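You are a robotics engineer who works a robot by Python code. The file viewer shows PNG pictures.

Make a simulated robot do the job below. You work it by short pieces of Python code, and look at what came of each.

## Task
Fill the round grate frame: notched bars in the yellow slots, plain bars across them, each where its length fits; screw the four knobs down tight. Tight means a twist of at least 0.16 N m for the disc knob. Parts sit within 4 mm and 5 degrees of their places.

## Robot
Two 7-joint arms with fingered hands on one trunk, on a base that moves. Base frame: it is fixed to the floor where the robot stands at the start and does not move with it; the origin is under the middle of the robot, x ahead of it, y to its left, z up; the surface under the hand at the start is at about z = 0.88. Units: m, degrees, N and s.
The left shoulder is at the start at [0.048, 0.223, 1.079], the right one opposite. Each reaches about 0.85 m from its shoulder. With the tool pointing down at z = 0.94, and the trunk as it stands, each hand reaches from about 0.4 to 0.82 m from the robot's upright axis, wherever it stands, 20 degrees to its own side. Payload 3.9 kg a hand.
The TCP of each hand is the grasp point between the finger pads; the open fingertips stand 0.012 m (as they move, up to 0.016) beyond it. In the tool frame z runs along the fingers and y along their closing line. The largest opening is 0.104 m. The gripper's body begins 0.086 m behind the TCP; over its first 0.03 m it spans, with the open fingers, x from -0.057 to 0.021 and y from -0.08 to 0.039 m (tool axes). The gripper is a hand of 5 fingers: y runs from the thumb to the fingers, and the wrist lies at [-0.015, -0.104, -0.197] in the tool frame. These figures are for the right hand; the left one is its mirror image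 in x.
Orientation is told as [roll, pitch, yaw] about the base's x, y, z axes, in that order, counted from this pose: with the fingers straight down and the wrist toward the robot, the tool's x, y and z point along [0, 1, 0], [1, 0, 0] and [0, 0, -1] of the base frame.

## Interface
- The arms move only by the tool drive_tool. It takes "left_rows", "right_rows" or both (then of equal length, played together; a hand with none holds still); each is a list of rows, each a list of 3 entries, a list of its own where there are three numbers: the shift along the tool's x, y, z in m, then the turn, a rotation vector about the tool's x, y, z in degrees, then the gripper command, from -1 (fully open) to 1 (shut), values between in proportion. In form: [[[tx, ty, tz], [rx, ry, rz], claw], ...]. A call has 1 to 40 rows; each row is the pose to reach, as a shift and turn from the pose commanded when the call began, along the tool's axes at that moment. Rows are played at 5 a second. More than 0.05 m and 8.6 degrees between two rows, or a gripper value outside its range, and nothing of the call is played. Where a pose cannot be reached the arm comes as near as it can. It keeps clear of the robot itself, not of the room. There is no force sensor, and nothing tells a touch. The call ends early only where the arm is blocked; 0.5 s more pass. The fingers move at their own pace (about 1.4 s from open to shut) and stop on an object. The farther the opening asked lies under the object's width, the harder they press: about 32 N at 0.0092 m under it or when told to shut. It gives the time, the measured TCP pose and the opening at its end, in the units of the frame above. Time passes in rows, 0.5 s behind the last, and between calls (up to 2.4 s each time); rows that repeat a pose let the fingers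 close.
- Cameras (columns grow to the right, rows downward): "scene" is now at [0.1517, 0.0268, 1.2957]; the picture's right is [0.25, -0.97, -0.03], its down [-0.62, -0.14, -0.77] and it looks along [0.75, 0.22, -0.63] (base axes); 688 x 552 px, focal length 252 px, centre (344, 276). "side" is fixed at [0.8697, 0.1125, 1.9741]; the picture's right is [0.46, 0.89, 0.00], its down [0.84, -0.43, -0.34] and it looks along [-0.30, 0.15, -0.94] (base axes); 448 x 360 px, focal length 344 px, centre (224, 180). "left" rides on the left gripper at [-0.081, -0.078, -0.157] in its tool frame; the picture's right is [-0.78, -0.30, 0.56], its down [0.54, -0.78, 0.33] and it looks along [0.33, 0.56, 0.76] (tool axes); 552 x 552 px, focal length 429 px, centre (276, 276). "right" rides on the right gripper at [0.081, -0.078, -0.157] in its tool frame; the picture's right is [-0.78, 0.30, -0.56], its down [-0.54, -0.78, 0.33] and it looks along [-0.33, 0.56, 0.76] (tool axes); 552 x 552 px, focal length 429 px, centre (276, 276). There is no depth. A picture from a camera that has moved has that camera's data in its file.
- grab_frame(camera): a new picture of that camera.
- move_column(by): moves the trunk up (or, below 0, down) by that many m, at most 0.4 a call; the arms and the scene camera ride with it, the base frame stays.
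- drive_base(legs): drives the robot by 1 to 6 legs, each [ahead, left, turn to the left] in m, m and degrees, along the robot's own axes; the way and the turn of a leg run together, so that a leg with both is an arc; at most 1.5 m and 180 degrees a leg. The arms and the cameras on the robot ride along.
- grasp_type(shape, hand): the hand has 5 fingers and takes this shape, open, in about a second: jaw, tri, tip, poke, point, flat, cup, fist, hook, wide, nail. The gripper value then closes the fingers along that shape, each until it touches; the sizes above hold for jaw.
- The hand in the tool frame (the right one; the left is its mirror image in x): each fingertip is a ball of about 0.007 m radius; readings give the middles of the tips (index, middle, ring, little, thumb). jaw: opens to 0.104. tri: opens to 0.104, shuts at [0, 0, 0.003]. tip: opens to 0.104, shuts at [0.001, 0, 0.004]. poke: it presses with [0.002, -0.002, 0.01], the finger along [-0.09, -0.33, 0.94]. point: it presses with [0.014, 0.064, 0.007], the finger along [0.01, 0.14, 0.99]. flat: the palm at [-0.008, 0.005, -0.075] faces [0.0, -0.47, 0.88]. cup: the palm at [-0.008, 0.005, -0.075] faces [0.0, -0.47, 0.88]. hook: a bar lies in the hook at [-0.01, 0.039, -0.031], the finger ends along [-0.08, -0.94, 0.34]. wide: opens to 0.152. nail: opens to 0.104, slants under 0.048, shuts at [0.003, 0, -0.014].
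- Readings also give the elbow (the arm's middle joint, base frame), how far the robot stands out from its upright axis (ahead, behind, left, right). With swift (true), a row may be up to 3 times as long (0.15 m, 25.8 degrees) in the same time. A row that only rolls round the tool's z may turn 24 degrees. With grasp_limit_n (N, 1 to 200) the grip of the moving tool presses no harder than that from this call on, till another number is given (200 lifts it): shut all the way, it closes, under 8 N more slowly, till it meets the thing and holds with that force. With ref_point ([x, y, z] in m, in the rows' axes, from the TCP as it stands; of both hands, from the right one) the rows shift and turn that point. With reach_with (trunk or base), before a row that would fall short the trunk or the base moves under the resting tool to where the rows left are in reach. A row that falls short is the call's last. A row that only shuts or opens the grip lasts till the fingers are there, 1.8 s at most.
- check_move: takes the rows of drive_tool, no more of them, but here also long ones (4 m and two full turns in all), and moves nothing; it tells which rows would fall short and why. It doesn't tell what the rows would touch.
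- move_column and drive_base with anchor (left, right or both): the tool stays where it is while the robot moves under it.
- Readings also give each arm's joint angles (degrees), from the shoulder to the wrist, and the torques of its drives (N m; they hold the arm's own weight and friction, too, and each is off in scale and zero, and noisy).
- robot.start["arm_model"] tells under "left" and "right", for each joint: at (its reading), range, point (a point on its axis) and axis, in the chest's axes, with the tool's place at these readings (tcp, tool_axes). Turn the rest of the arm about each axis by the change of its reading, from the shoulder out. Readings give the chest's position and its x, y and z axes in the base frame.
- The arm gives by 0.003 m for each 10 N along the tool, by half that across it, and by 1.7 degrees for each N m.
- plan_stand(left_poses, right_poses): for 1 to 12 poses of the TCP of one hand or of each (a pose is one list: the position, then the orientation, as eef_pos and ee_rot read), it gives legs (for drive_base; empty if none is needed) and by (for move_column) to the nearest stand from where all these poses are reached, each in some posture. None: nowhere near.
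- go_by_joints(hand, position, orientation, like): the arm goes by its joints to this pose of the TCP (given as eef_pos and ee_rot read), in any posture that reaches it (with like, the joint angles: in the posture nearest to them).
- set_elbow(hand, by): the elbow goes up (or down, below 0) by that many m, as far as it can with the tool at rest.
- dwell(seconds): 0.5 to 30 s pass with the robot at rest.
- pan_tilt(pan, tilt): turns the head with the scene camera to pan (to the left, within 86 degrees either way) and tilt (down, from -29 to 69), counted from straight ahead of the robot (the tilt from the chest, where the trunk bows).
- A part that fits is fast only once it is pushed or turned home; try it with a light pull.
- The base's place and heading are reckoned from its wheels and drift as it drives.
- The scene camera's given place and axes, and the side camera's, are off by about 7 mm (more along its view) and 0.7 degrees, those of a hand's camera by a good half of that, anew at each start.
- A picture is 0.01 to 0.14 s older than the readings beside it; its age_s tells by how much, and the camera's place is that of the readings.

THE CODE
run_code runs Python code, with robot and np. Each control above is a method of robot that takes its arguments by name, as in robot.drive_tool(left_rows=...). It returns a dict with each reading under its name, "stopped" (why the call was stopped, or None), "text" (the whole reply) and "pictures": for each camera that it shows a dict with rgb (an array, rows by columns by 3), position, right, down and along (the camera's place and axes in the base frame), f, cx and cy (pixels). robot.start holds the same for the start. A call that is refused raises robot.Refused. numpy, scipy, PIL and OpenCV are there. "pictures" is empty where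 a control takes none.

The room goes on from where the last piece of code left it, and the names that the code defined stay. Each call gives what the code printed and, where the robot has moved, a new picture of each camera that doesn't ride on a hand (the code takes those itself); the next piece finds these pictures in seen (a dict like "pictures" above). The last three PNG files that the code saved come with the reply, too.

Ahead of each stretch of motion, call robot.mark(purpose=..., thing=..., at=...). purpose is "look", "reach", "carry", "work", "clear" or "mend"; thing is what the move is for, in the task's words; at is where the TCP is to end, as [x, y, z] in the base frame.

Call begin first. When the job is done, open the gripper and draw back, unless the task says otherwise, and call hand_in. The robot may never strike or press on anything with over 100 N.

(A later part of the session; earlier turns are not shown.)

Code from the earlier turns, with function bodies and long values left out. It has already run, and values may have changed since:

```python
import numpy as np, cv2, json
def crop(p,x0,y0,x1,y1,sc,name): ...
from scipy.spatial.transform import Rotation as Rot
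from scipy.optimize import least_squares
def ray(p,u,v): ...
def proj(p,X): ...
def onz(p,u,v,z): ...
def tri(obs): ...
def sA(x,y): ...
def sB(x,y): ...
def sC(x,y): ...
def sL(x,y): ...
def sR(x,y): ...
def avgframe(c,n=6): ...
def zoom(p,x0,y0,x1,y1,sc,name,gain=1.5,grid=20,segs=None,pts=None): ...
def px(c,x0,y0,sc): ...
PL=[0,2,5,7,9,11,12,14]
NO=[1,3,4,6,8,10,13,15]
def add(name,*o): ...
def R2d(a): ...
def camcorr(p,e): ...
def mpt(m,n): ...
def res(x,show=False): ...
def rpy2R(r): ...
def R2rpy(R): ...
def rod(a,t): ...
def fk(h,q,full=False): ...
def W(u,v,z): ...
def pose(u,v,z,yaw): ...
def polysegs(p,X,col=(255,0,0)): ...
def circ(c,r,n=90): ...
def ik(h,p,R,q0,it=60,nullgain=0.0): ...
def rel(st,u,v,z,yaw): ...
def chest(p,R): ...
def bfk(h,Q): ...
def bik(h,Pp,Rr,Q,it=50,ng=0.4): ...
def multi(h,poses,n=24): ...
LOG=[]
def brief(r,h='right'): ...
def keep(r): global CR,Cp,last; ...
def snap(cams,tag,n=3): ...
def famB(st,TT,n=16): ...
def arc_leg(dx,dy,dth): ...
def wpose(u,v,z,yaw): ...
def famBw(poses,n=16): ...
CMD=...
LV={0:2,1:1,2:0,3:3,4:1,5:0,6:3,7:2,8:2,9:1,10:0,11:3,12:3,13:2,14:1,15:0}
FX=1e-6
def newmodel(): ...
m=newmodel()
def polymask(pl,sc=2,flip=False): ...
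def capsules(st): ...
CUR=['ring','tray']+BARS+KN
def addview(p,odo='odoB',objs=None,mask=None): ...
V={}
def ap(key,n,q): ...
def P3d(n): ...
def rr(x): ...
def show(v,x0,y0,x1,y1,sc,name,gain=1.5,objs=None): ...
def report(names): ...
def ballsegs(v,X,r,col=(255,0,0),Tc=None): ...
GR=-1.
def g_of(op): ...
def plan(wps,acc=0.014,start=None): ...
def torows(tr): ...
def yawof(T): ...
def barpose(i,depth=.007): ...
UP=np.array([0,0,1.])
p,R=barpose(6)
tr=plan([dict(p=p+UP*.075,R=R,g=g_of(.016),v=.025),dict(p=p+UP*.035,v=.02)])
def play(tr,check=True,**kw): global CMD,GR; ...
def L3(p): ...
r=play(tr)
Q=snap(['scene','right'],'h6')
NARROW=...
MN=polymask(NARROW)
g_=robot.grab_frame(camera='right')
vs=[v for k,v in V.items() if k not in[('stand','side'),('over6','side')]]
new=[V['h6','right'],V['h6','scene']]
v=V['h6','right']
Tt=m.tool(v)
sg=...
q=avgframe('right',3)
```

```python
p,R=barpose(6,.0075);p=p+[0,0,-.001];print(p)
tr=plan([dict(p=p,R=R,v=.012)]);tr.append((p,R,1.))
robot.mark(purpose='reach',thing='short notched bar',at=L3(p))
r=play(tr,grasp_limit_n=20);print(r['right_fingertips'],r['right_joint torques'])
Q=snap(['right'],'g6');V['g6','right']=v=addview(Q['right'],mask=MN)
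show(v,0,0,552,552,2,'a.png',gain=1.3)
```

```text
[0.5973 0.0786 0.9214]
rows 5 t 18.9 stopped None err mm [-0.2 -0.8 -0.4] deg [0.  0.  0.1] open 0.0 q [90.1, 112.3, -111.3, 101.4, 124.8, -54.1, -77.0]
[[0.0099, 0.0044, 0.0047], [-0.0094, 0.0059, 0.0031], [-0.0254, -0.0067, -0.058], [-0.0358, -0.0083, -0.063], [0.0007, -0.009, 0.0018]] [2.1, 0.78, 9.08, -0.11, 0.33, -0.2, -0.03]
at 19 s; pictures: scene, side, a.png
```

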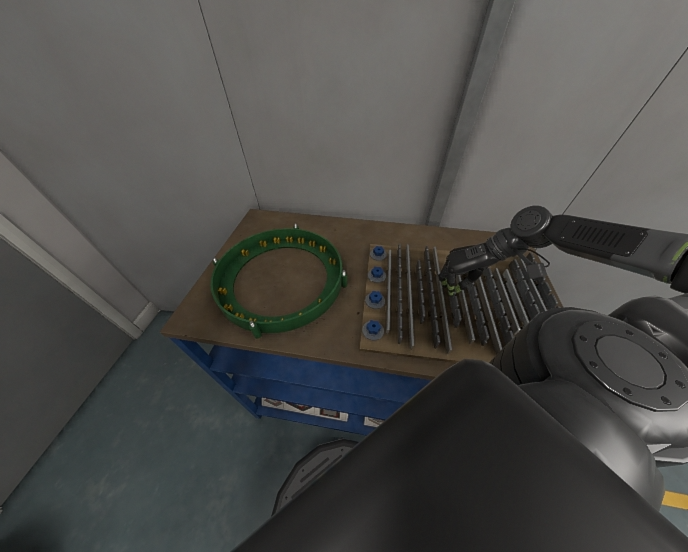

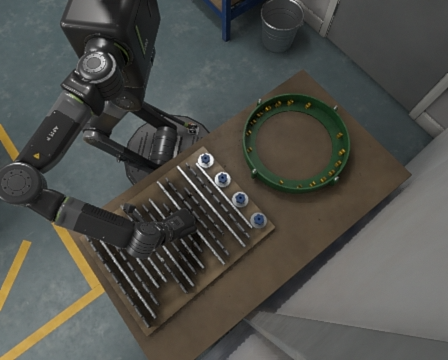

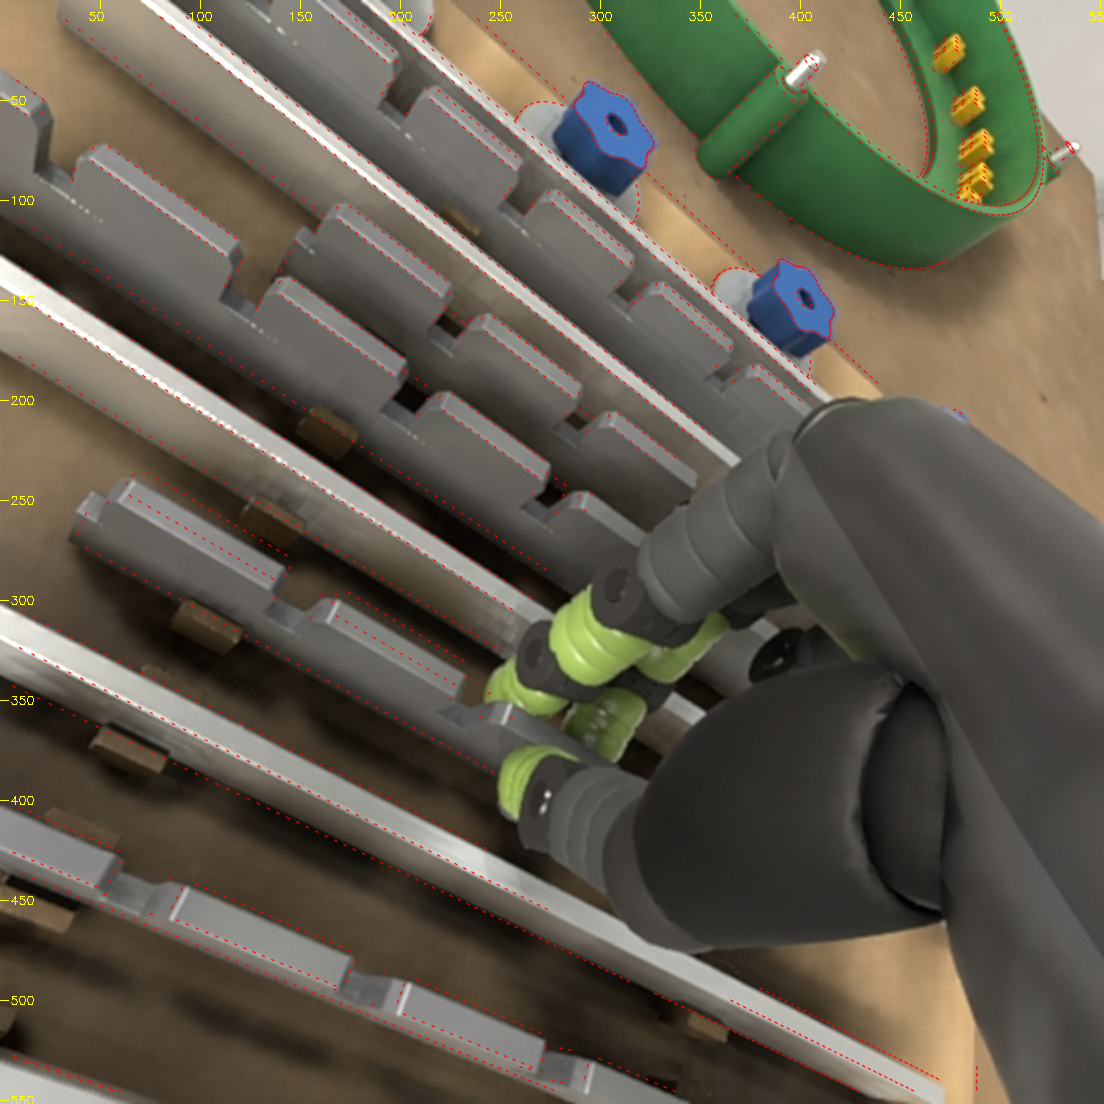

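```python
m.addobj('hand',None,'tool',[0,0,0,0,180,0],FX)
HAND=T6([0,0,0,0,180,0])
def T_of(p,R): T=np.eye(4);T[:3,:3]=R;T[:3,3]=p;return T
def take(i):
    """register bar i as held; initial guess from the command pose"""
    Tb=np.linalg.inv(T_of(*CMD)@HAND)@m.pose(f'b{i}');e=toe(Tb);e[1]=-.0015;e[3:]=0
    m.addobj(f'h{i}',m.obj[f'b{i}'][0],'hand',e,[.0008,.002,.0015,4,1.5,2]);CUR.remove(f'b{i}');CUR.append(f'h{i}');return e
def slotT(i,off):
    if i in NO: return m.pose('ring')@T6([0,off,m.sh('hl'),0,0,0])
    return m.pose('ring')@T6([off,0,m.sh('hl')+m.sh('hN')-m.sh('nd')+.001,0,0,-90])
def tool_for(i,off,dz=0,level=(0,1)):
    """tool pose that puts held bar i at its seat; level: share of (lean, pitch) that is corrected"""
    e=m.val[f'h{i}'].copy();h=m.sh('hP' if i in PL else 'hN');Tb=T6(e)
    e2=e.copy();e2[3]*=level[0];e2[4]*=level[1];Tb2=T6(e2);a=np.array([0,0,.003,1]);Tb2[:3,3]+=(Tb@a-Tb2@a)[:3]
    T=slotT(i,off)@np.linalg.inv(HAND@Tb2);return T[:3,3]+UP*dz,T[:3,:3]
print(take(6))
pg,Rg=CMD;p,R=tool_for(6,-.14,.05)
tr=plan([dict(p=pg+UP*.02,v=.012,b=0),dict(p=pg+UP*.075,v=.03),dict(p=p+UP*.03,R=R),dict(p=p,v=.02)])
robot.mark(purpose='carry',thing='short notched bar',at=L3(p-UP*.05))
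r=play(tr);print(r['right_fingertips'],r['right_joint torques'])
Q=snap(['right','scene','side'],'c6')
for c in Q:V['c6',c]=addview(Q[c],mask=MN)
show(V['c6','right'],0,0,552,552,2,'a.png',gain=1.3);show(V['c6','scene'],200,180,420,350,5,'b.png',gain=1.6)
```

```text
[-0.     -0.0015 -0.0241  0.      0.      0.    ]
rows 15 t 23.1 stopped None err mm [ 0.2 -0.1  2.5] deg [ 0.  -0.1 -0.1] open 0.0005 q [84.6, 66.8, -95.6, 102.2, 94.9, -43.7, -16.1]
[[0.0078, 0.0055, 0.0045], [-0.0085, 0.0076, 0.0028], [-0.0251, -0.0041, -0.0662], [-0.0376, -0.0057, -0.0711], [-0.0003, -0.0076, 0.002]] [12.18, 2.05, 11.44, 0.13, 0.06, 0.85, 0.11]
Traceback (most recent call last):
  File "code26", line 24, in <module>
    show(V['c6','right'],0,0,552,552,2,'a.png',gain=1.3);show(V['c6','scene'],200,180,420,350,5,'b.png',gain=1.6)
                                                         ~~~~^^^^^^^^^^^^^^^^^^^^^^^^^^^^^^^^^^^^^^^^^^^^^^^^^^^^
  File "code19", line 4, in show
    for o in m.samples(v,max(1.5,10/sc),objs):
             ~~~~~~~~~^^^^^^^^^^^^^^^^^^^^^^^
KeyError: 'Ttool'
at 23 s; pictures: scene, side, a.png
```

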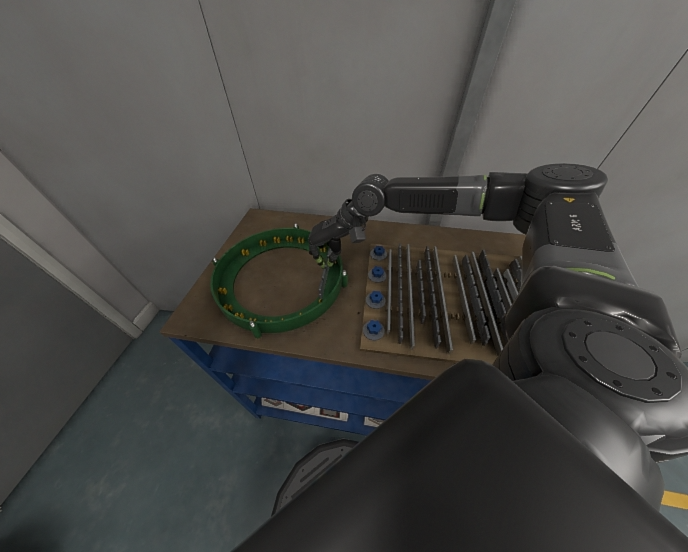

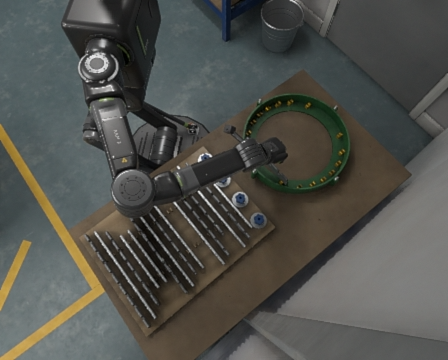

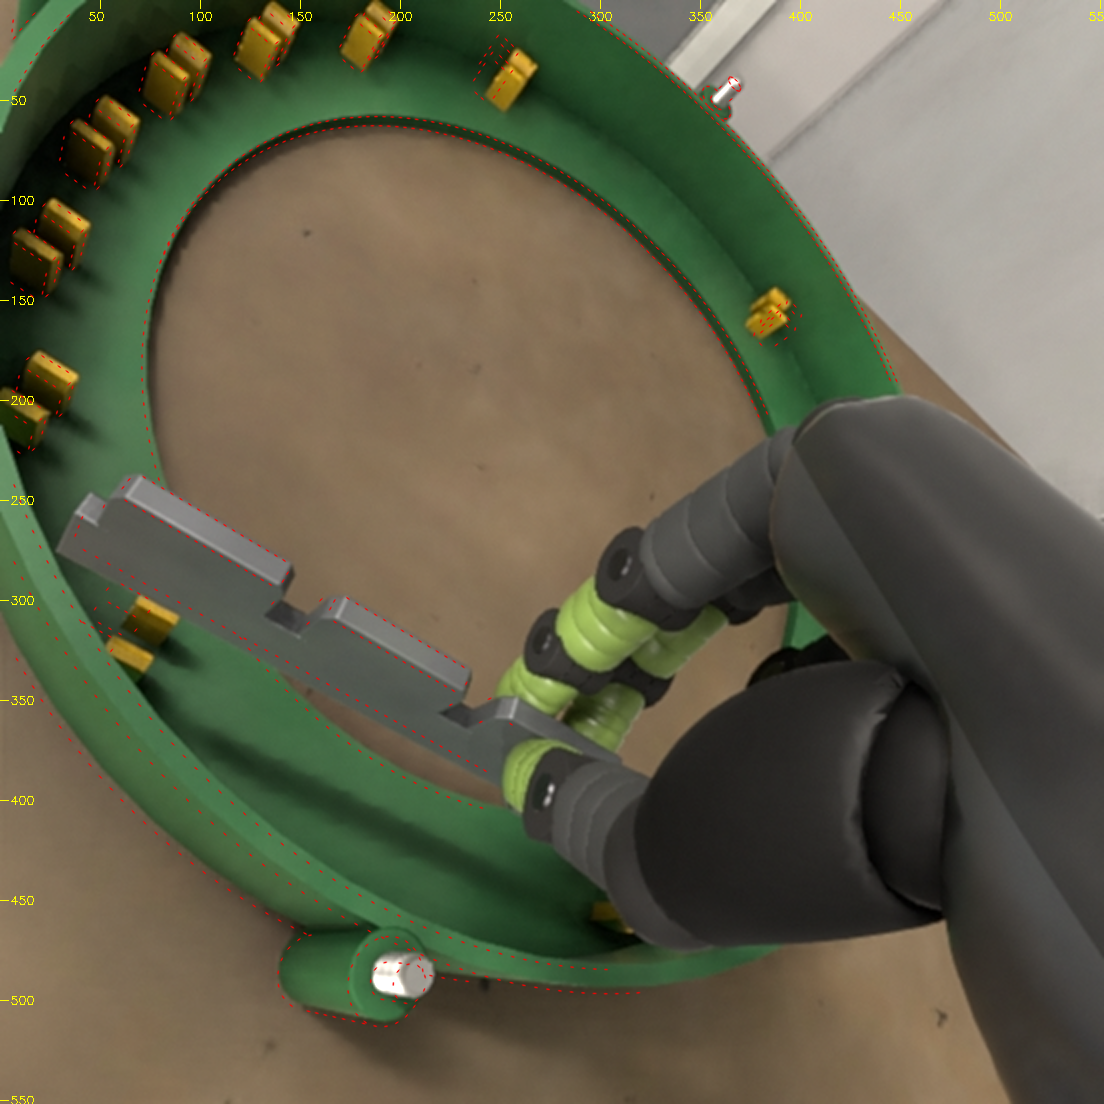

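```python
def toolprior(st,Tc):
    Ts=[Tc@np.linalg.inv(m.MOUNT),T_of(st['right_eef_pos'],rpy2R(st['right_ee_rot']))]
    return T_of(np.mean([T[:3,3] for T in Ts],0),Rot.from_matrix([T[:3,:3] for T in Ts]).mean().as_matrix())
def group(tag,cams=('right','scene','side'),mask=None,odo=None):
    Q=snap(cams,tag);out=[]
    for c in cams:
        v=V[tag,c]=addview(Q[c],odo or ODO,mask=MN if mask is None else mask);out.append(v)
    settool(tag);return out
def settool(tag):
    vr=V[tag,'right'];Tt=toolprior(vr['state'],vr['T'])
    for c in('right','scene','side','left'):
        if (tag,c) in V:V[tag,c]['Ttool']=Tt
    m.add('t_'+tag,np.zeros(6),[.0005]*3+[.08]*3)
ODO='odoB'
for t in('start','up','stand','over6','h6','g6','c6'):settool(t)
for k in('su30','su31'):m.val['shape'][SK.index(k)]=m.mu['shape'][SK.index(k)]=.078
V['g6','right']['objs']=[o for o in V['g6','right']['objs']]
m.addobj('b6g',('N',3),'tray',m.val['b6'],[.001,.002,.0005,5,.5,1]);V['g6','right']['objs']=[o if o!='b6' else 'b6g' for o in V['g6','right']['objs']]
def meas(v,rad,objs=None): m.measure(v,rad=rad*(1 if v['cam'] in('left','right') else .6),step=5 if v['cam'] in('left','right') else 3,objs=objs)
def local(vs_,free,rads=(5,3,2),objs=None):
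    for rad in rads:
        for v in vs_:meas(v,rad,objs)
        m.solve(vs_,free=lambda n:n in free or n[:2] in('t_','v_'),it=2,c=max(.5,rad/4))
    print([(v['cam'],len(m.vres(v)),round(float(np.median(np.abs(m.vres(v)))),2)) for v in vs_])
m.val['h6'][3]=-6;m.val['h6'][1]=-.0035
local([V['c6','right']],['h6'],rads=(6,4,3));local([V['c6',c] for c in('right','scene','side')],['h6'],rads=(3,2));local([V['g6','right']],['b6g'])
report(['h6','b6g','t_c6'])
vs=[v for k,v in V.items() if k not in[('stand','side'),('over6','side')]]
for rad in(2.5,2):
    for v in vs:meas(v,rad)
    m.solve(vs,it=2,c=.5)
report(['shape','m_scene','m_right','ring','tray','h6','b6g']+[n for n in m.val if n[:2] in('t_',)])
def cmderr(tag):
    v=V[tag,'right'];T=m.tool(v);c=v['state']['cmd'];print(tag,'fit-cmd mm',np.round((T[:3,3]-c[0])*1e3,1),'deg',Rot.from_matrix(T[:3,:3]@c[1].T).as_rotvec(degrees=True).round(2),'| eef',np.round((np.array(v['state']['right_eef_pos'])-c[0])*1e3,1),'cam',np.round(((v['T']@np.linalg.inv(m.MOUNT))[:3,3]-c[0])*1e3,1))
for t in('h6','g6','c6'):cmderr(t)
show(V['c6','right'],0,150,330,400,4,'a.png',gain=1.4);show(V['c6','scene'],260,190,380,330,8,'b.png',gain=1.8)
```

```text
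[('right', 638, 0.26)]
[('right', 611, 0.23), ('scene', 1010, 0.13), ('side', 1333, 0.24)]
[('right', 1393, 0.26)]
h6 [  0.19  -3.18 -26.07  -6.67  -0.23   0.22] +- 
b6g [ 0.78 40.52 -0.16  1.59 -0.13 -0.02] +- [0.32 0.23 0.43 0.31 0.43 0.21]
t_c6 [ 0.26 -0.82  0.51 -0.04 -0.03 -0.04] +- 
{'th': 2.7, 'hP': 19.1, 'hN': 29.3, 'pn': 40.0, 'tw': 15.0, 'nw': 3.7, 'nd': 10.8, 'LP0': 172.5, 'LP1': 162.3, 'LP2': 140.5, 'LP3': 100.3, 'LN0': 170.5, 'LN1': 160.6, 'LN2': 140.0, 'LN3': 99.0, 'Ro': 180.1, 'Ri': 174.9, 'Hr': 45.2, 'Rl': 135.0, 'hl': 5.1, 'sg': 3.6, 'st': 4.9, 'sh': 16.4, 'sl': 5.1, 'su00': 160.2, 'su01': 160.1, 'su10': 150.2, 'su11': 150.0, 'su20': 128.6, 'su21': 128.3, 'su30': 78.3, 'su31': 78.1, 'rs': 187.5, 'rst': 3.6, 'Hs': 57.0, 'rb': 8.5, 'Hb': 45.6, 'rd': 26.0, 'hd': 1.1, 'hk': 21.2, 'hk0': 10.0, 'rh': 3.7, 'rk': 15.2, 'ak': -1.3, 'tu': 183.9, 'tv0': 268.5, 'tv1': -229.3, 'tt': 10.0}
m_scene [-0.12  2.18 -6.84  0.14 -0.61  0.08] +- [0.89 1.37 1.37 0.07 0.07 0.07]
m_right [ 0.06 -5.55  7.37 -0.18  0.11  0.32] +- [1.12 0.71 1.38 0.05 0.05 0.06]
ring [516.75 549.4  885.09  -0.04  -0.02  10.53] +- [0.6  0.6  1.72 0.03 0.03 0.07]
tray [604.79  37.48 899.11   0.08   0.01  10.76] +- [0.66 0.78 1.7  0.03 0.03 0.07]
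h6 [ -0.04  -2.74 -25.12  -6.73   0.32   0.45] +- [0.54 0.76 1.32 0.33 0.96 0.44]
b6g [ 0.57 40.57 -0.1   1.62 -0.08  0.01] +- [0.33 0.51 0.42 0.32 0.42 0.21]
t_start [-0.06 -0.11 -0.01 -0.   -0.02  0.06] +- [0.4  0.41 0.28 0.06 0.05 0.05]
t_up [ 0.07  0.2  -0.3  -0.02  0.   -0.01] +- [0.4  0.42 0.34 0.06 0.06 0.05]
t_stand [ 0.1   0.05 -0.11 -0.01  0.02 -0.03] +- [0.44 0.45 0.41 0.06 0.06 0.06]
t_over6 [ 0.11  0.02 -0.27 -0.   -0.08  0.03] +- [0.29 0.27 0.23 0.04 0.04 0.04]
t_h6 [-0.21 -0.11  0.06  0.03  0.08  0.08] +- [0.28 0.26 0.25 0.04 0.04 0.04]
t_g6 [-0.04  0.75  0.19  0.01  0.06 -0.03] +- [0.29 0.26 0.26 0.04 0.04 0.04]
t_c6 [ 0.1  -0.73  0.55  0.   -0.06 -0.05] +- [0.36 0.32 0.31 0.05 0.05 0.05]
h6 fit-cmd mm [-0.3  0.4  0.1] deg [-0.01  0.13  0.18] | eef [-0.4 -0.3 -0.3] cam [-0.8  1.3  0.8]
g6 fit-cmd mm [-0.2  0.3  0.1] deg [0.04 0.15 0.1 ] | eef [-0.2 -0.8 -0.4] cam [0.  0.  0.9]
c6 fit-cmd mm [ 0.3 -0.1  1.8] deg [ 0.01 -0.19  0.01] | eef [ 0.2 -0.1  2.5] cam [0.2 1.4 2.2]
at 23 s; pictures: a.png, b.png
```

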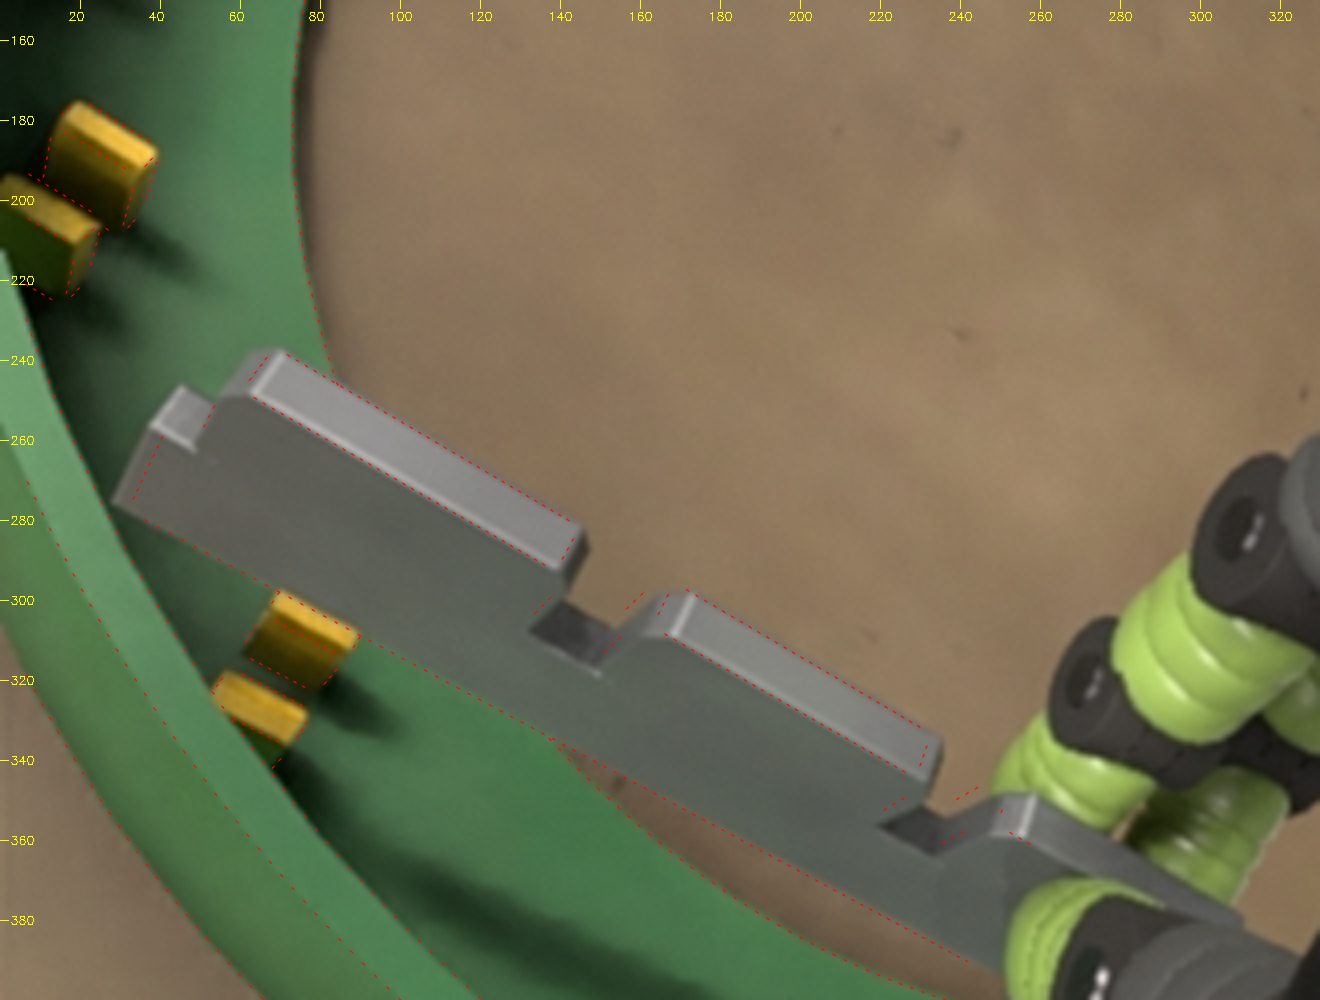

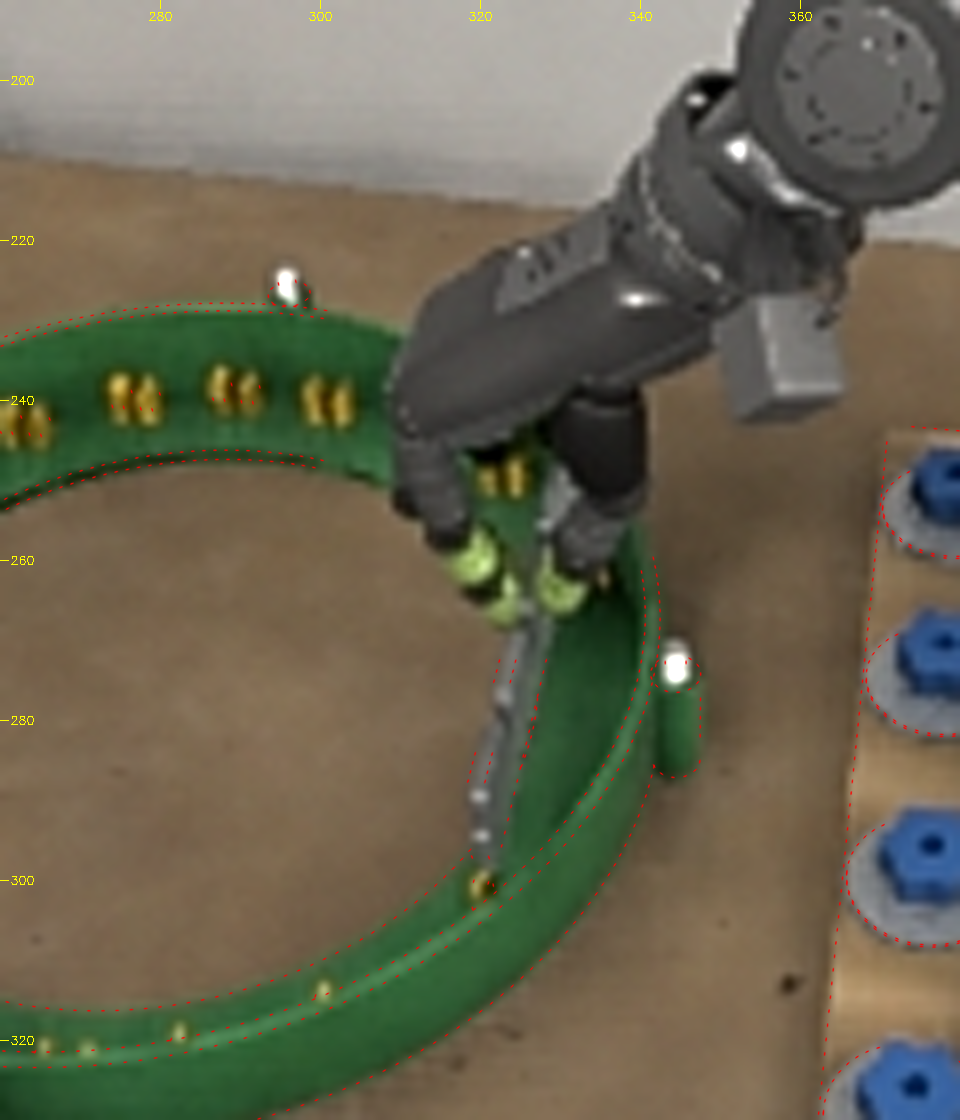

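```python
from scipy.ndimage import map_coordinates
def tipcircle(v,c0,r0,a0,a1):
    im=v['rgb'].astype(float);ch=im[...,1]-0.5*im[...,0]-0.5*im[...,2];c=np.array(c0,float);r=r0
    for it in range(3):
        an=np.radians(np.linspace(a0,a1,25));rs=r+np.arange(-4,4.01,.2);pt=[]
        for a in an:
            d=np.array([np.cos(a),np.sin(a)]);q=c+rs[:,None]*d-.5;pf=cv2.GaussianBlur(map_coordinates(ch,[q[:,1],q[:,0]],order=1)[:,None],(1,0),0,sigmaY=3)[:,0];pt.append(c+d*rs[2:-2][np.gradient(pf)[2:-2].argmin()])
        pt=np.array(pt);so=least_squares(lambda x:np.linalg.norm(pt-x[:2],axis=1)-x[2],np.r_[c,r],loss='soft_l1',f_scale=.3);c,r=so.x[:2],so.x[2]
    return c,r,np.std(so.fun)
TIPV=[]
for key,f,(a0,a1) in[(('h6','right'),0,(40,200)),(('h6','right'),1,(45,190)),(('over6','right'),0,(75,215)),(('over6','right'),1,(60,185)),(('up','right'),1,(60,185)),(('up','right'),0,(75,215))]:
    v=V[key];X=np.array(v['state']['right_fingertips'][f]);Xw=(m.tool(v)@np.r_[X,1])[:3];c0=m.prj(v,Xw[None])[0];dist=np.linalg.norm(Xw-m.cam(v)[:3,3])
    c,r,sd=tipcircle(v,c0,.0062*429/dist,a0,a1);print(key,f,'pred',c0.round(1),'meas',c.round(1),'r mm',round(r*dist/429*1e3,2),round(sd,2))
    A=V3(*(HAND[:3,:3].T@X))
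    TIPV.append(dict(cam='right',odo='odoB',tid=v['tid'],Ttool=v['Ttool'],f=v['f'],cx=v['cx'],cy=v['cy'],ms=[dict(obj='hand',A=np.array([A,A]),nr=np.eye(2),uv=np.array([c,c]),w=np.ones(2)*.7)]))
m.solve(vs+TIPV,it=4,c=.7)
report(['m_scene','m_left','m_right','ring','tray','h6','b6g']);print([m.vres(v).round(1) for v in TIPV])
for t in('h6','g6','c6'):cmderr(t)
```

```text
('h6', 'right') 0 pred [263.2 340.3] meas [267.6 339.4] r mm 6.53 0.19
('h6', 'right') 1 pred [294.9 354.4] meas [300.4 353. ] r mm 7.17 0.24
('over6', 'right') 0 pred [291.8 259.5] meas [296.8 256.6] r mm 6.73 0.14
('over6', 'right') 1 pred [316.  276.2] meas [321.6 275. ] r mm 6.77 0.13
('up', 'right') 1 pred [319.1 278.2] meas [325.2 277.3] r mm 6.65 0.19
('up', 'right') 0 pred [295.2 261.3] meas [300.9 258.7] r mm 6.88 0.14
m_scene [-0.33  4.59 -4.87  0.14 -0.6   0.08] +- [0.72 0.7  0.93 0.07 0.07 0.07]
m_left [  0.13  -0.42 -10.76  -0.25   0.29  -0.01] +- [0.93 0.84 1.04 0.1  0.09 0.1 ]
m_right [-2.16 -4.8   9.59 -0.18  0.12  0.31] +- [0.29 0.29 0.8  0.05 0.05 0.06]
ring [516.31 549.31 881.99  -0.03  -0.03  10.52] +- [0.5  0.5  0.7  0.03 0.03 0.07]
tray [604.3   37.35 895.88   0.07   0.01  10.76] +- [0.45 0.67 0.69 0.03 0.03 0.07]
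h6 [ -0.19  -3.49 -26.4   -6.37  -0.46   0.12] +- [0.46 0.55 1.13 0.3  0.84 0.39]
b6g [ 0.48 40.65 -0.05  1.73 -0.03  0.03] +- [0.31 0.51 0.42 0.31 0.41 0.2 ]
[array([ 0.5, -0.1]), array([-0.4,  0.6]), array([-0.4,  1.2]), array([-1. , -0.3]), array([-1.4, -0.6]), array([-1.1,  0.9])]
h6 fit-cmd mm [-0.4  0.5  0.1] deg [0.   0.13 0.17] | eef [-0.4 -0.3 -0.3] cam [-0.8  1.3  0.8]
g6 fit-cmd mm [-0.2  0.4  0.1] deg [0.04 0.17 0.09] | eef [-0.2 -0.8 -0.4] cam [0.  0.  0.9]
c6 fit-cmd mm [ 0.3 -0.   1.8] deg [ 0.01 -0.19  0.02] | eef [ 0.2 -0.1  2.5] cam [0.2 1.4 2.2]
at 23 s; pictures: none, as the robot has not moved
```

```python
m.mu['h6'][4]=0;m.sd['h6'][4]=.6
m.solve([V['c6',c] for c in('right','scene','side')],free=lambda n:n in('h6','t_c6'),it=2);report(['h6'])
p,R=tool_for(6,-.14,.020,level=(1,1));print(p,R2rpy(R))
robot.mark(purpose='carry',thing='short notched bar',at=L3(p-UP*.02))
r=play(plan([dict(p=p,R=R,v=.012)]))
G=group('d6')
local(G,['h6'],rads=(4,3,2));report(['h6']);cmderr('d6')
def barerr(i,off,v):
    e=toe(np.linalg.inv(slotT(i,off))@m.pose(f'h{i}',v));L=m.sh(('LP' if i in PL else 'LN')+str(LV[i]))
    print(f'bar {i} vs seat: along {e[0]*1e3:.1f} across {e[1]*1e3:.1f} up {e[2]*1e3:.1f} mm; lean {e[3]:.1f} pitch {e[4]:.2f} yaw {e[5]:.2f}; ends across {(e[1]-L*np.radians(e[5]))*1e3:.1f} {(e[1]+L*np.radians(e[5]))*1e3:.1f}');return e
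barerr(6,-.14,G[0])
show(G[0],0,100,400,552,3,'a.png',gain=1.4)
```

```text
h6 [ -0.25  -3.44 -26.45  -6.31  -0.14   0.27] +- [0.26 0.39 0.99 0.28 0.52 0.24]
[0.5421 0.4122 0.9338] [  0.1435  -6.2826 100.251 ]
rows 4 t 24.1 stopped None err mm [0.6 2.1 0.6] deg [-0.   0.2 -0.2] open 0.0005 q [77.9, 68.8, -95.2, 101.8, 98.0, -32.9, -22.6]
[('right', 598, 0.22), ('scene', 982, 0.13), ('side', 1299, 0.24)]
h6 [ -0.17  -4.01 -25.26  -6.5   -0.09   0.18] +- [0.24 0.39 0.84 0.47 0.53 0.26]
d6 fit-cmd mm [0.3 0.6 0.5] deg [-0.06  0.06 -0.15] | eef [0.6 2.1 0.6] cam [0.7 0.6 1.5]
bar 6 vs seat: along 0.4 across -0.2 up 21.7 mm; lean -0.2 pitch 0.13 yaw -0.23; ends across 0.2 -0.6
at 24 s; pictures: scene, side, a.png
```

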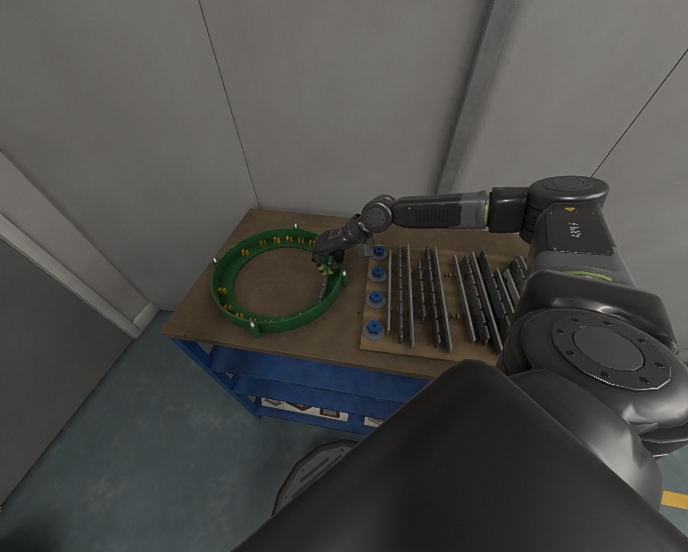

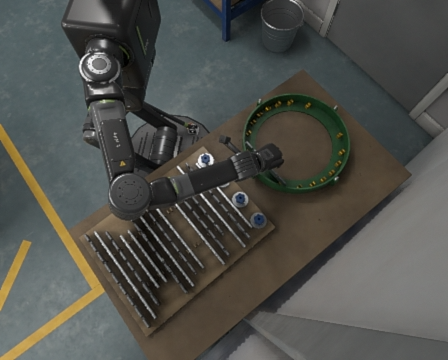

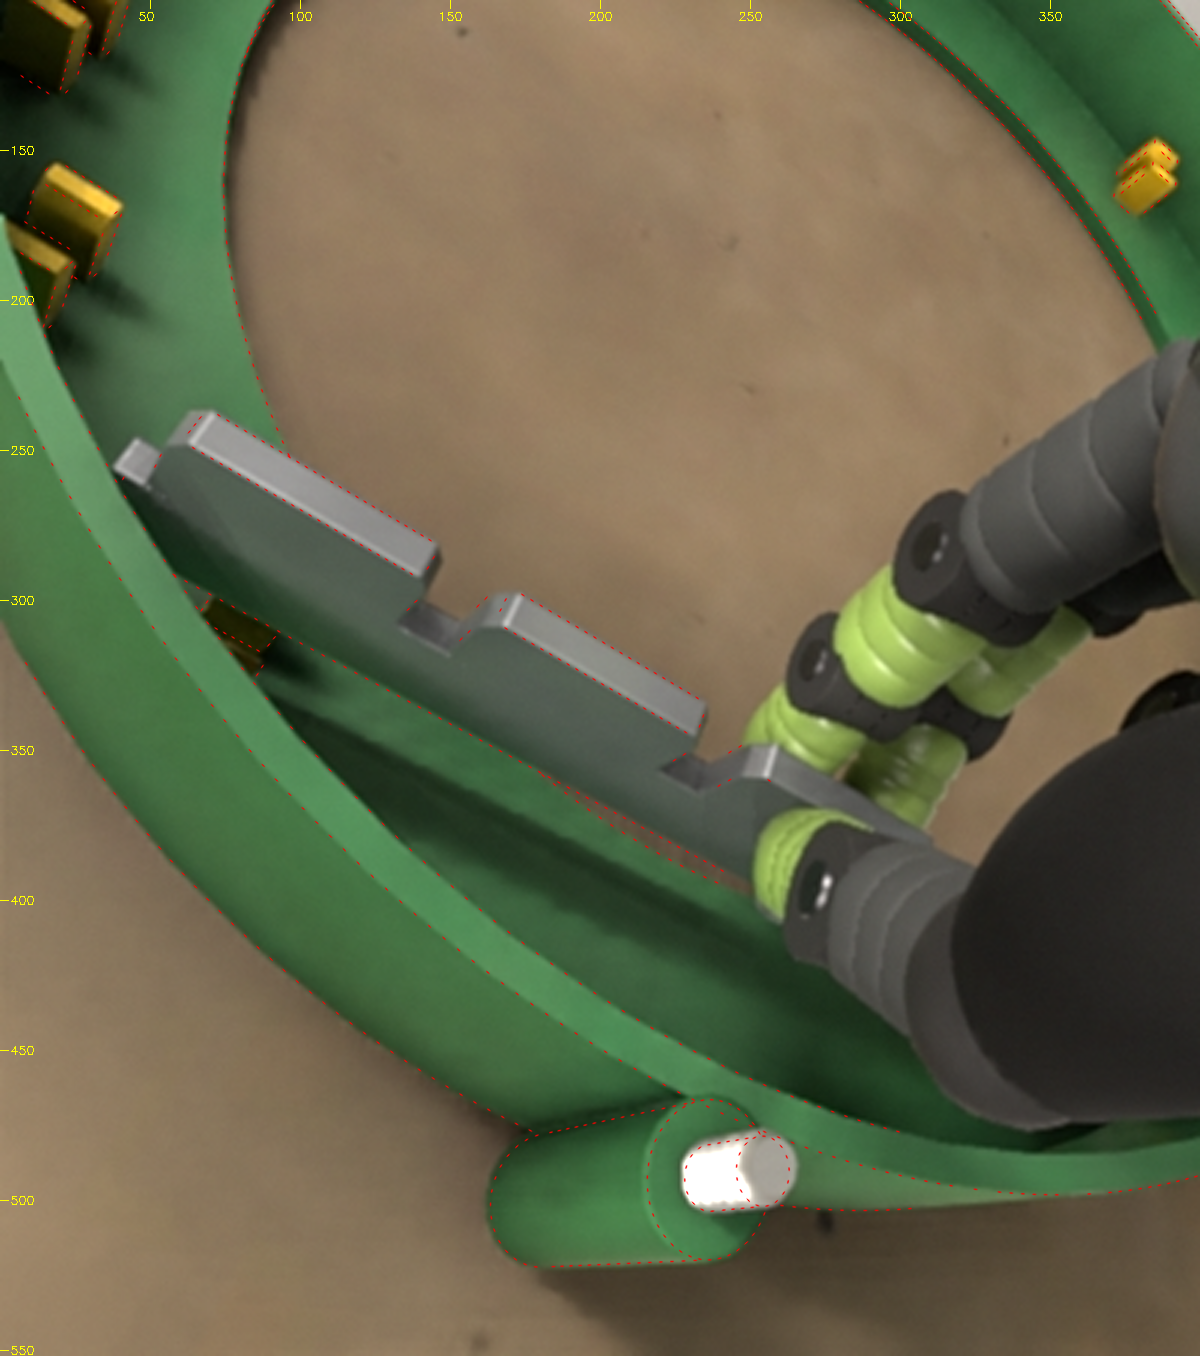

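```python
p=CMD[0]+R2d(yawof(m.pose('ring')))@[-.0004,0,-.0220];R=R2d(.15)@CMD[1]
robot.mark(purpose='carry',thing='short notched bar',at=L3(p))
r=play(plan([dict(p=p,R=R,v=.007)]));print(r['right_fingertips'],r['right_joint torques'])
def reheld(i,tag):
    old=f'h{i}';nm=f'h{i}_{tag}';m.addobj(nm,m.obj[old][0],'hand',m.val[old],m.sd[old],mu=m.mu[old])
    for v in m.views:
        if old in v['objs']:
            v['objs']=[nm if o==old else o for o in v['objs']]
            for q in v.get('ms',[]):
                if q['obj']==old:q['obj']=nm
reheld(6,'d')
G=group('s6');local(G,['h6'],rads=(4,3,2));report(['h6']);cmderr('s6');barerr(6,-.14,G[0])
show(G[0],0,100,400,552,3,'a.png',gain=1.4);zoom(G[1],280,200,380,320,8,'b.png',gain=1.8,grid=0)
```

```text
rows 4 t 25.4 stopped None err mm [0.3 1.1 2.3] deg [ 0.1 -0.   0.1] open 0.0004 q [75.9, 67.6, -96.7, 99.8, 99.3, -29.9, -25.7]
[[0.0078, 0.0055, 0.0045], [-0.0085, 0.0076, 0.0028], [-0.0251, -0.0041, -0.0662], [-0.0376, -0.0057, -0.0711], [-0.0003, -0.0076, 0.002]] [10.62, 4.57, 8.28, 0.27, -0.17, 0.36, -0.01]
[('right', 571, 0.22), ('scene', 943, 0.13), ('side', 1287, 0.24)]
h6 [  0.15  -4.29 -25.12  -8.12  -0.05   0.01] +- [0.38 0.81 1.02 1.08 0.52 0.26]
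s6 fit-cmd mm [0.1 0.9 2.7] deg [ 0.14 -0.03  0.14] | eef [0.3 1.1 2.3] cam [-0.   1.2  3.2]
bar 6 vs seat: along 0.3 across -0.1 up 1.9 mm; lean -1.7 pitch 0.07 yaw 0.04; ends across -0.1 0.0
at 25 s; pictures: scene, side, a.png, b.png
```

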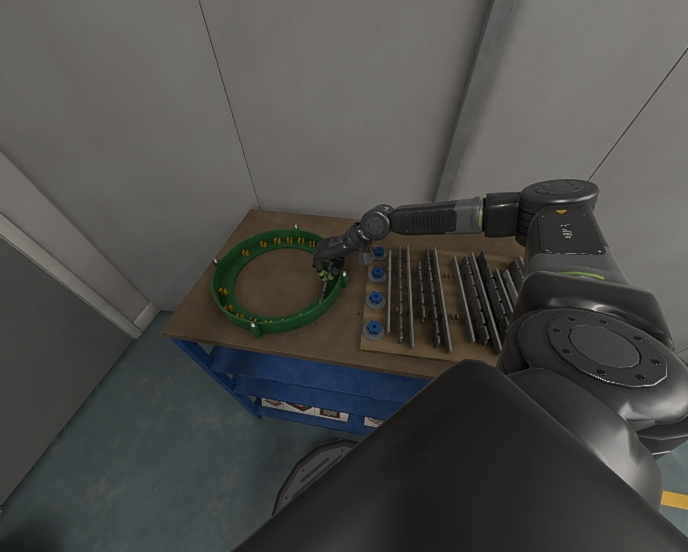

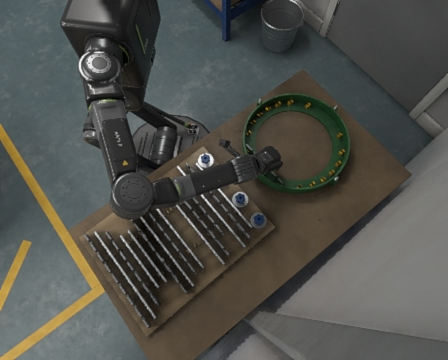

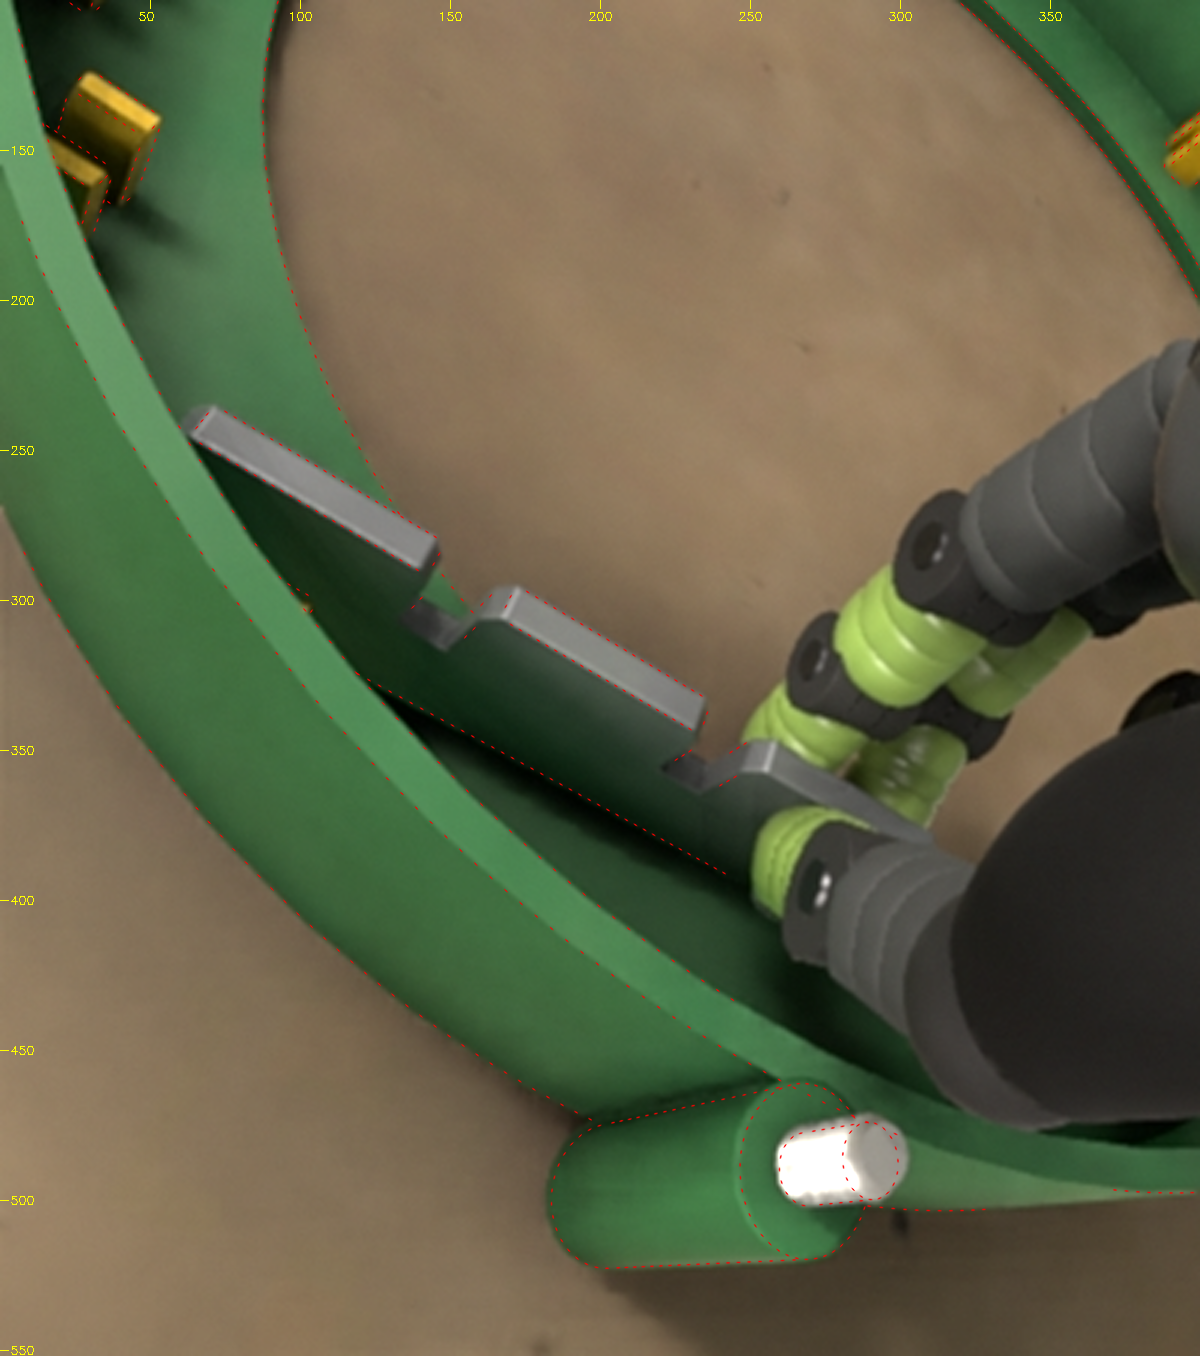

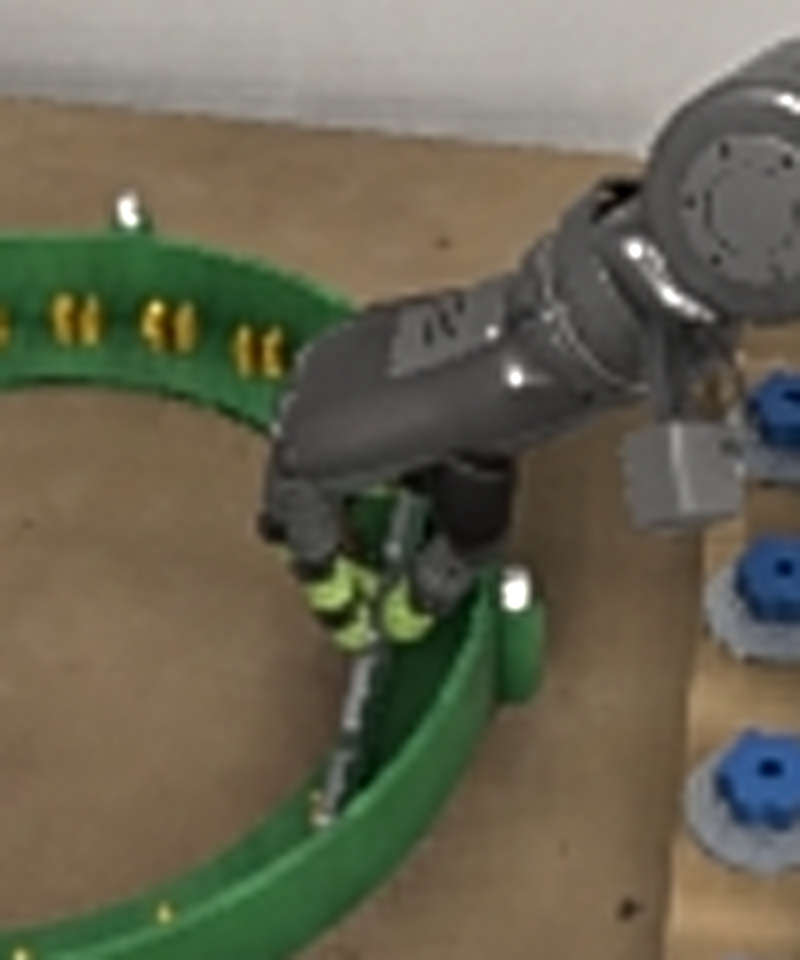

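```python
GO=g_of(.017)
SEAT={}
def drop(i,off):
    CUR.remove(f'h{i}');e=toe(np.linalg.inv(m.pose('ring'))@slotT(i,off))
    m.addobj(f'r{i}',m.obj[f'b{i}'][0],'ring',e,[.002,.002,.002,2,.6,.8]);CUR.append(f'r{i}');SEAT[i]=off
ZT=.992
def atz(p,z): return np.array([p[0],p[1],z])
def release_to(p2,R2,g2=None,zt=.975,hov=.03):
    p,R=CMD;g2=GO if g2 is None else g2
    tr=[(p,R,GO)]
    tr+=plan([dict(p=p+UP*.022,v=.014,b=0),dict(p=atz(p,zt+.005),v=.03),dict(p=atz(p2,zt+.005),R=R2,g=g2),dict(p=p2+UP*hov,v=.02)],start=(p,R,GO))
    return tr
p2,R2_=barpose(13,.0075)
robot.mark(purpose='reach',thing='mid-length notched bar',at=L3(p2))
r=play(release_to(p2,R2_));drop(6,-.14);print(r['right_fingertips'])
G=group('h13');local(G,['r6'],rads=(4,3,2));report(['r6']);cmderr('h13')
show(G[0],0,0,552,552,2,'a.png',gain=1.3);show(G[1],270,220,370,330,8,'b.png',gain=1.8)
```

```text
rows 20 t 31.5 stopped None err mm [ 0.3 -0.5  0.1] deg [ 0.1  0.1 -0.2] open 0.0163 q [89.0, 119.7, -106.3, 73.3, 133.3, -79.6, -103.6]
[[0.009, 0.0155, 0.0035], [-0.0096, 0.0154, 0.0034], [-0.0242, -0.0067, -0.055], [-0.0369, -0.0091, -0.0619], [-0.0002, -0.0154, 0.0032]]
[('right', 1911, 0.35), ('scene', 1244, 0.13), ('side', 1563, 0.24)]
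r6 [  -0.09 -136.33    5.05    4.2     0.02    0.11] +- [2.   0.82 1.88 1.46 0.59 0.43]
h13 fit-cmd mm [0.9 0.1 0.2] deg [-0.01  0.2  -0.17] | eef [ 0.3 -0.5  0.1] cam [2.  0.8 0.3]
at 32 s; pictures: scene, side, a.png, b.png
```

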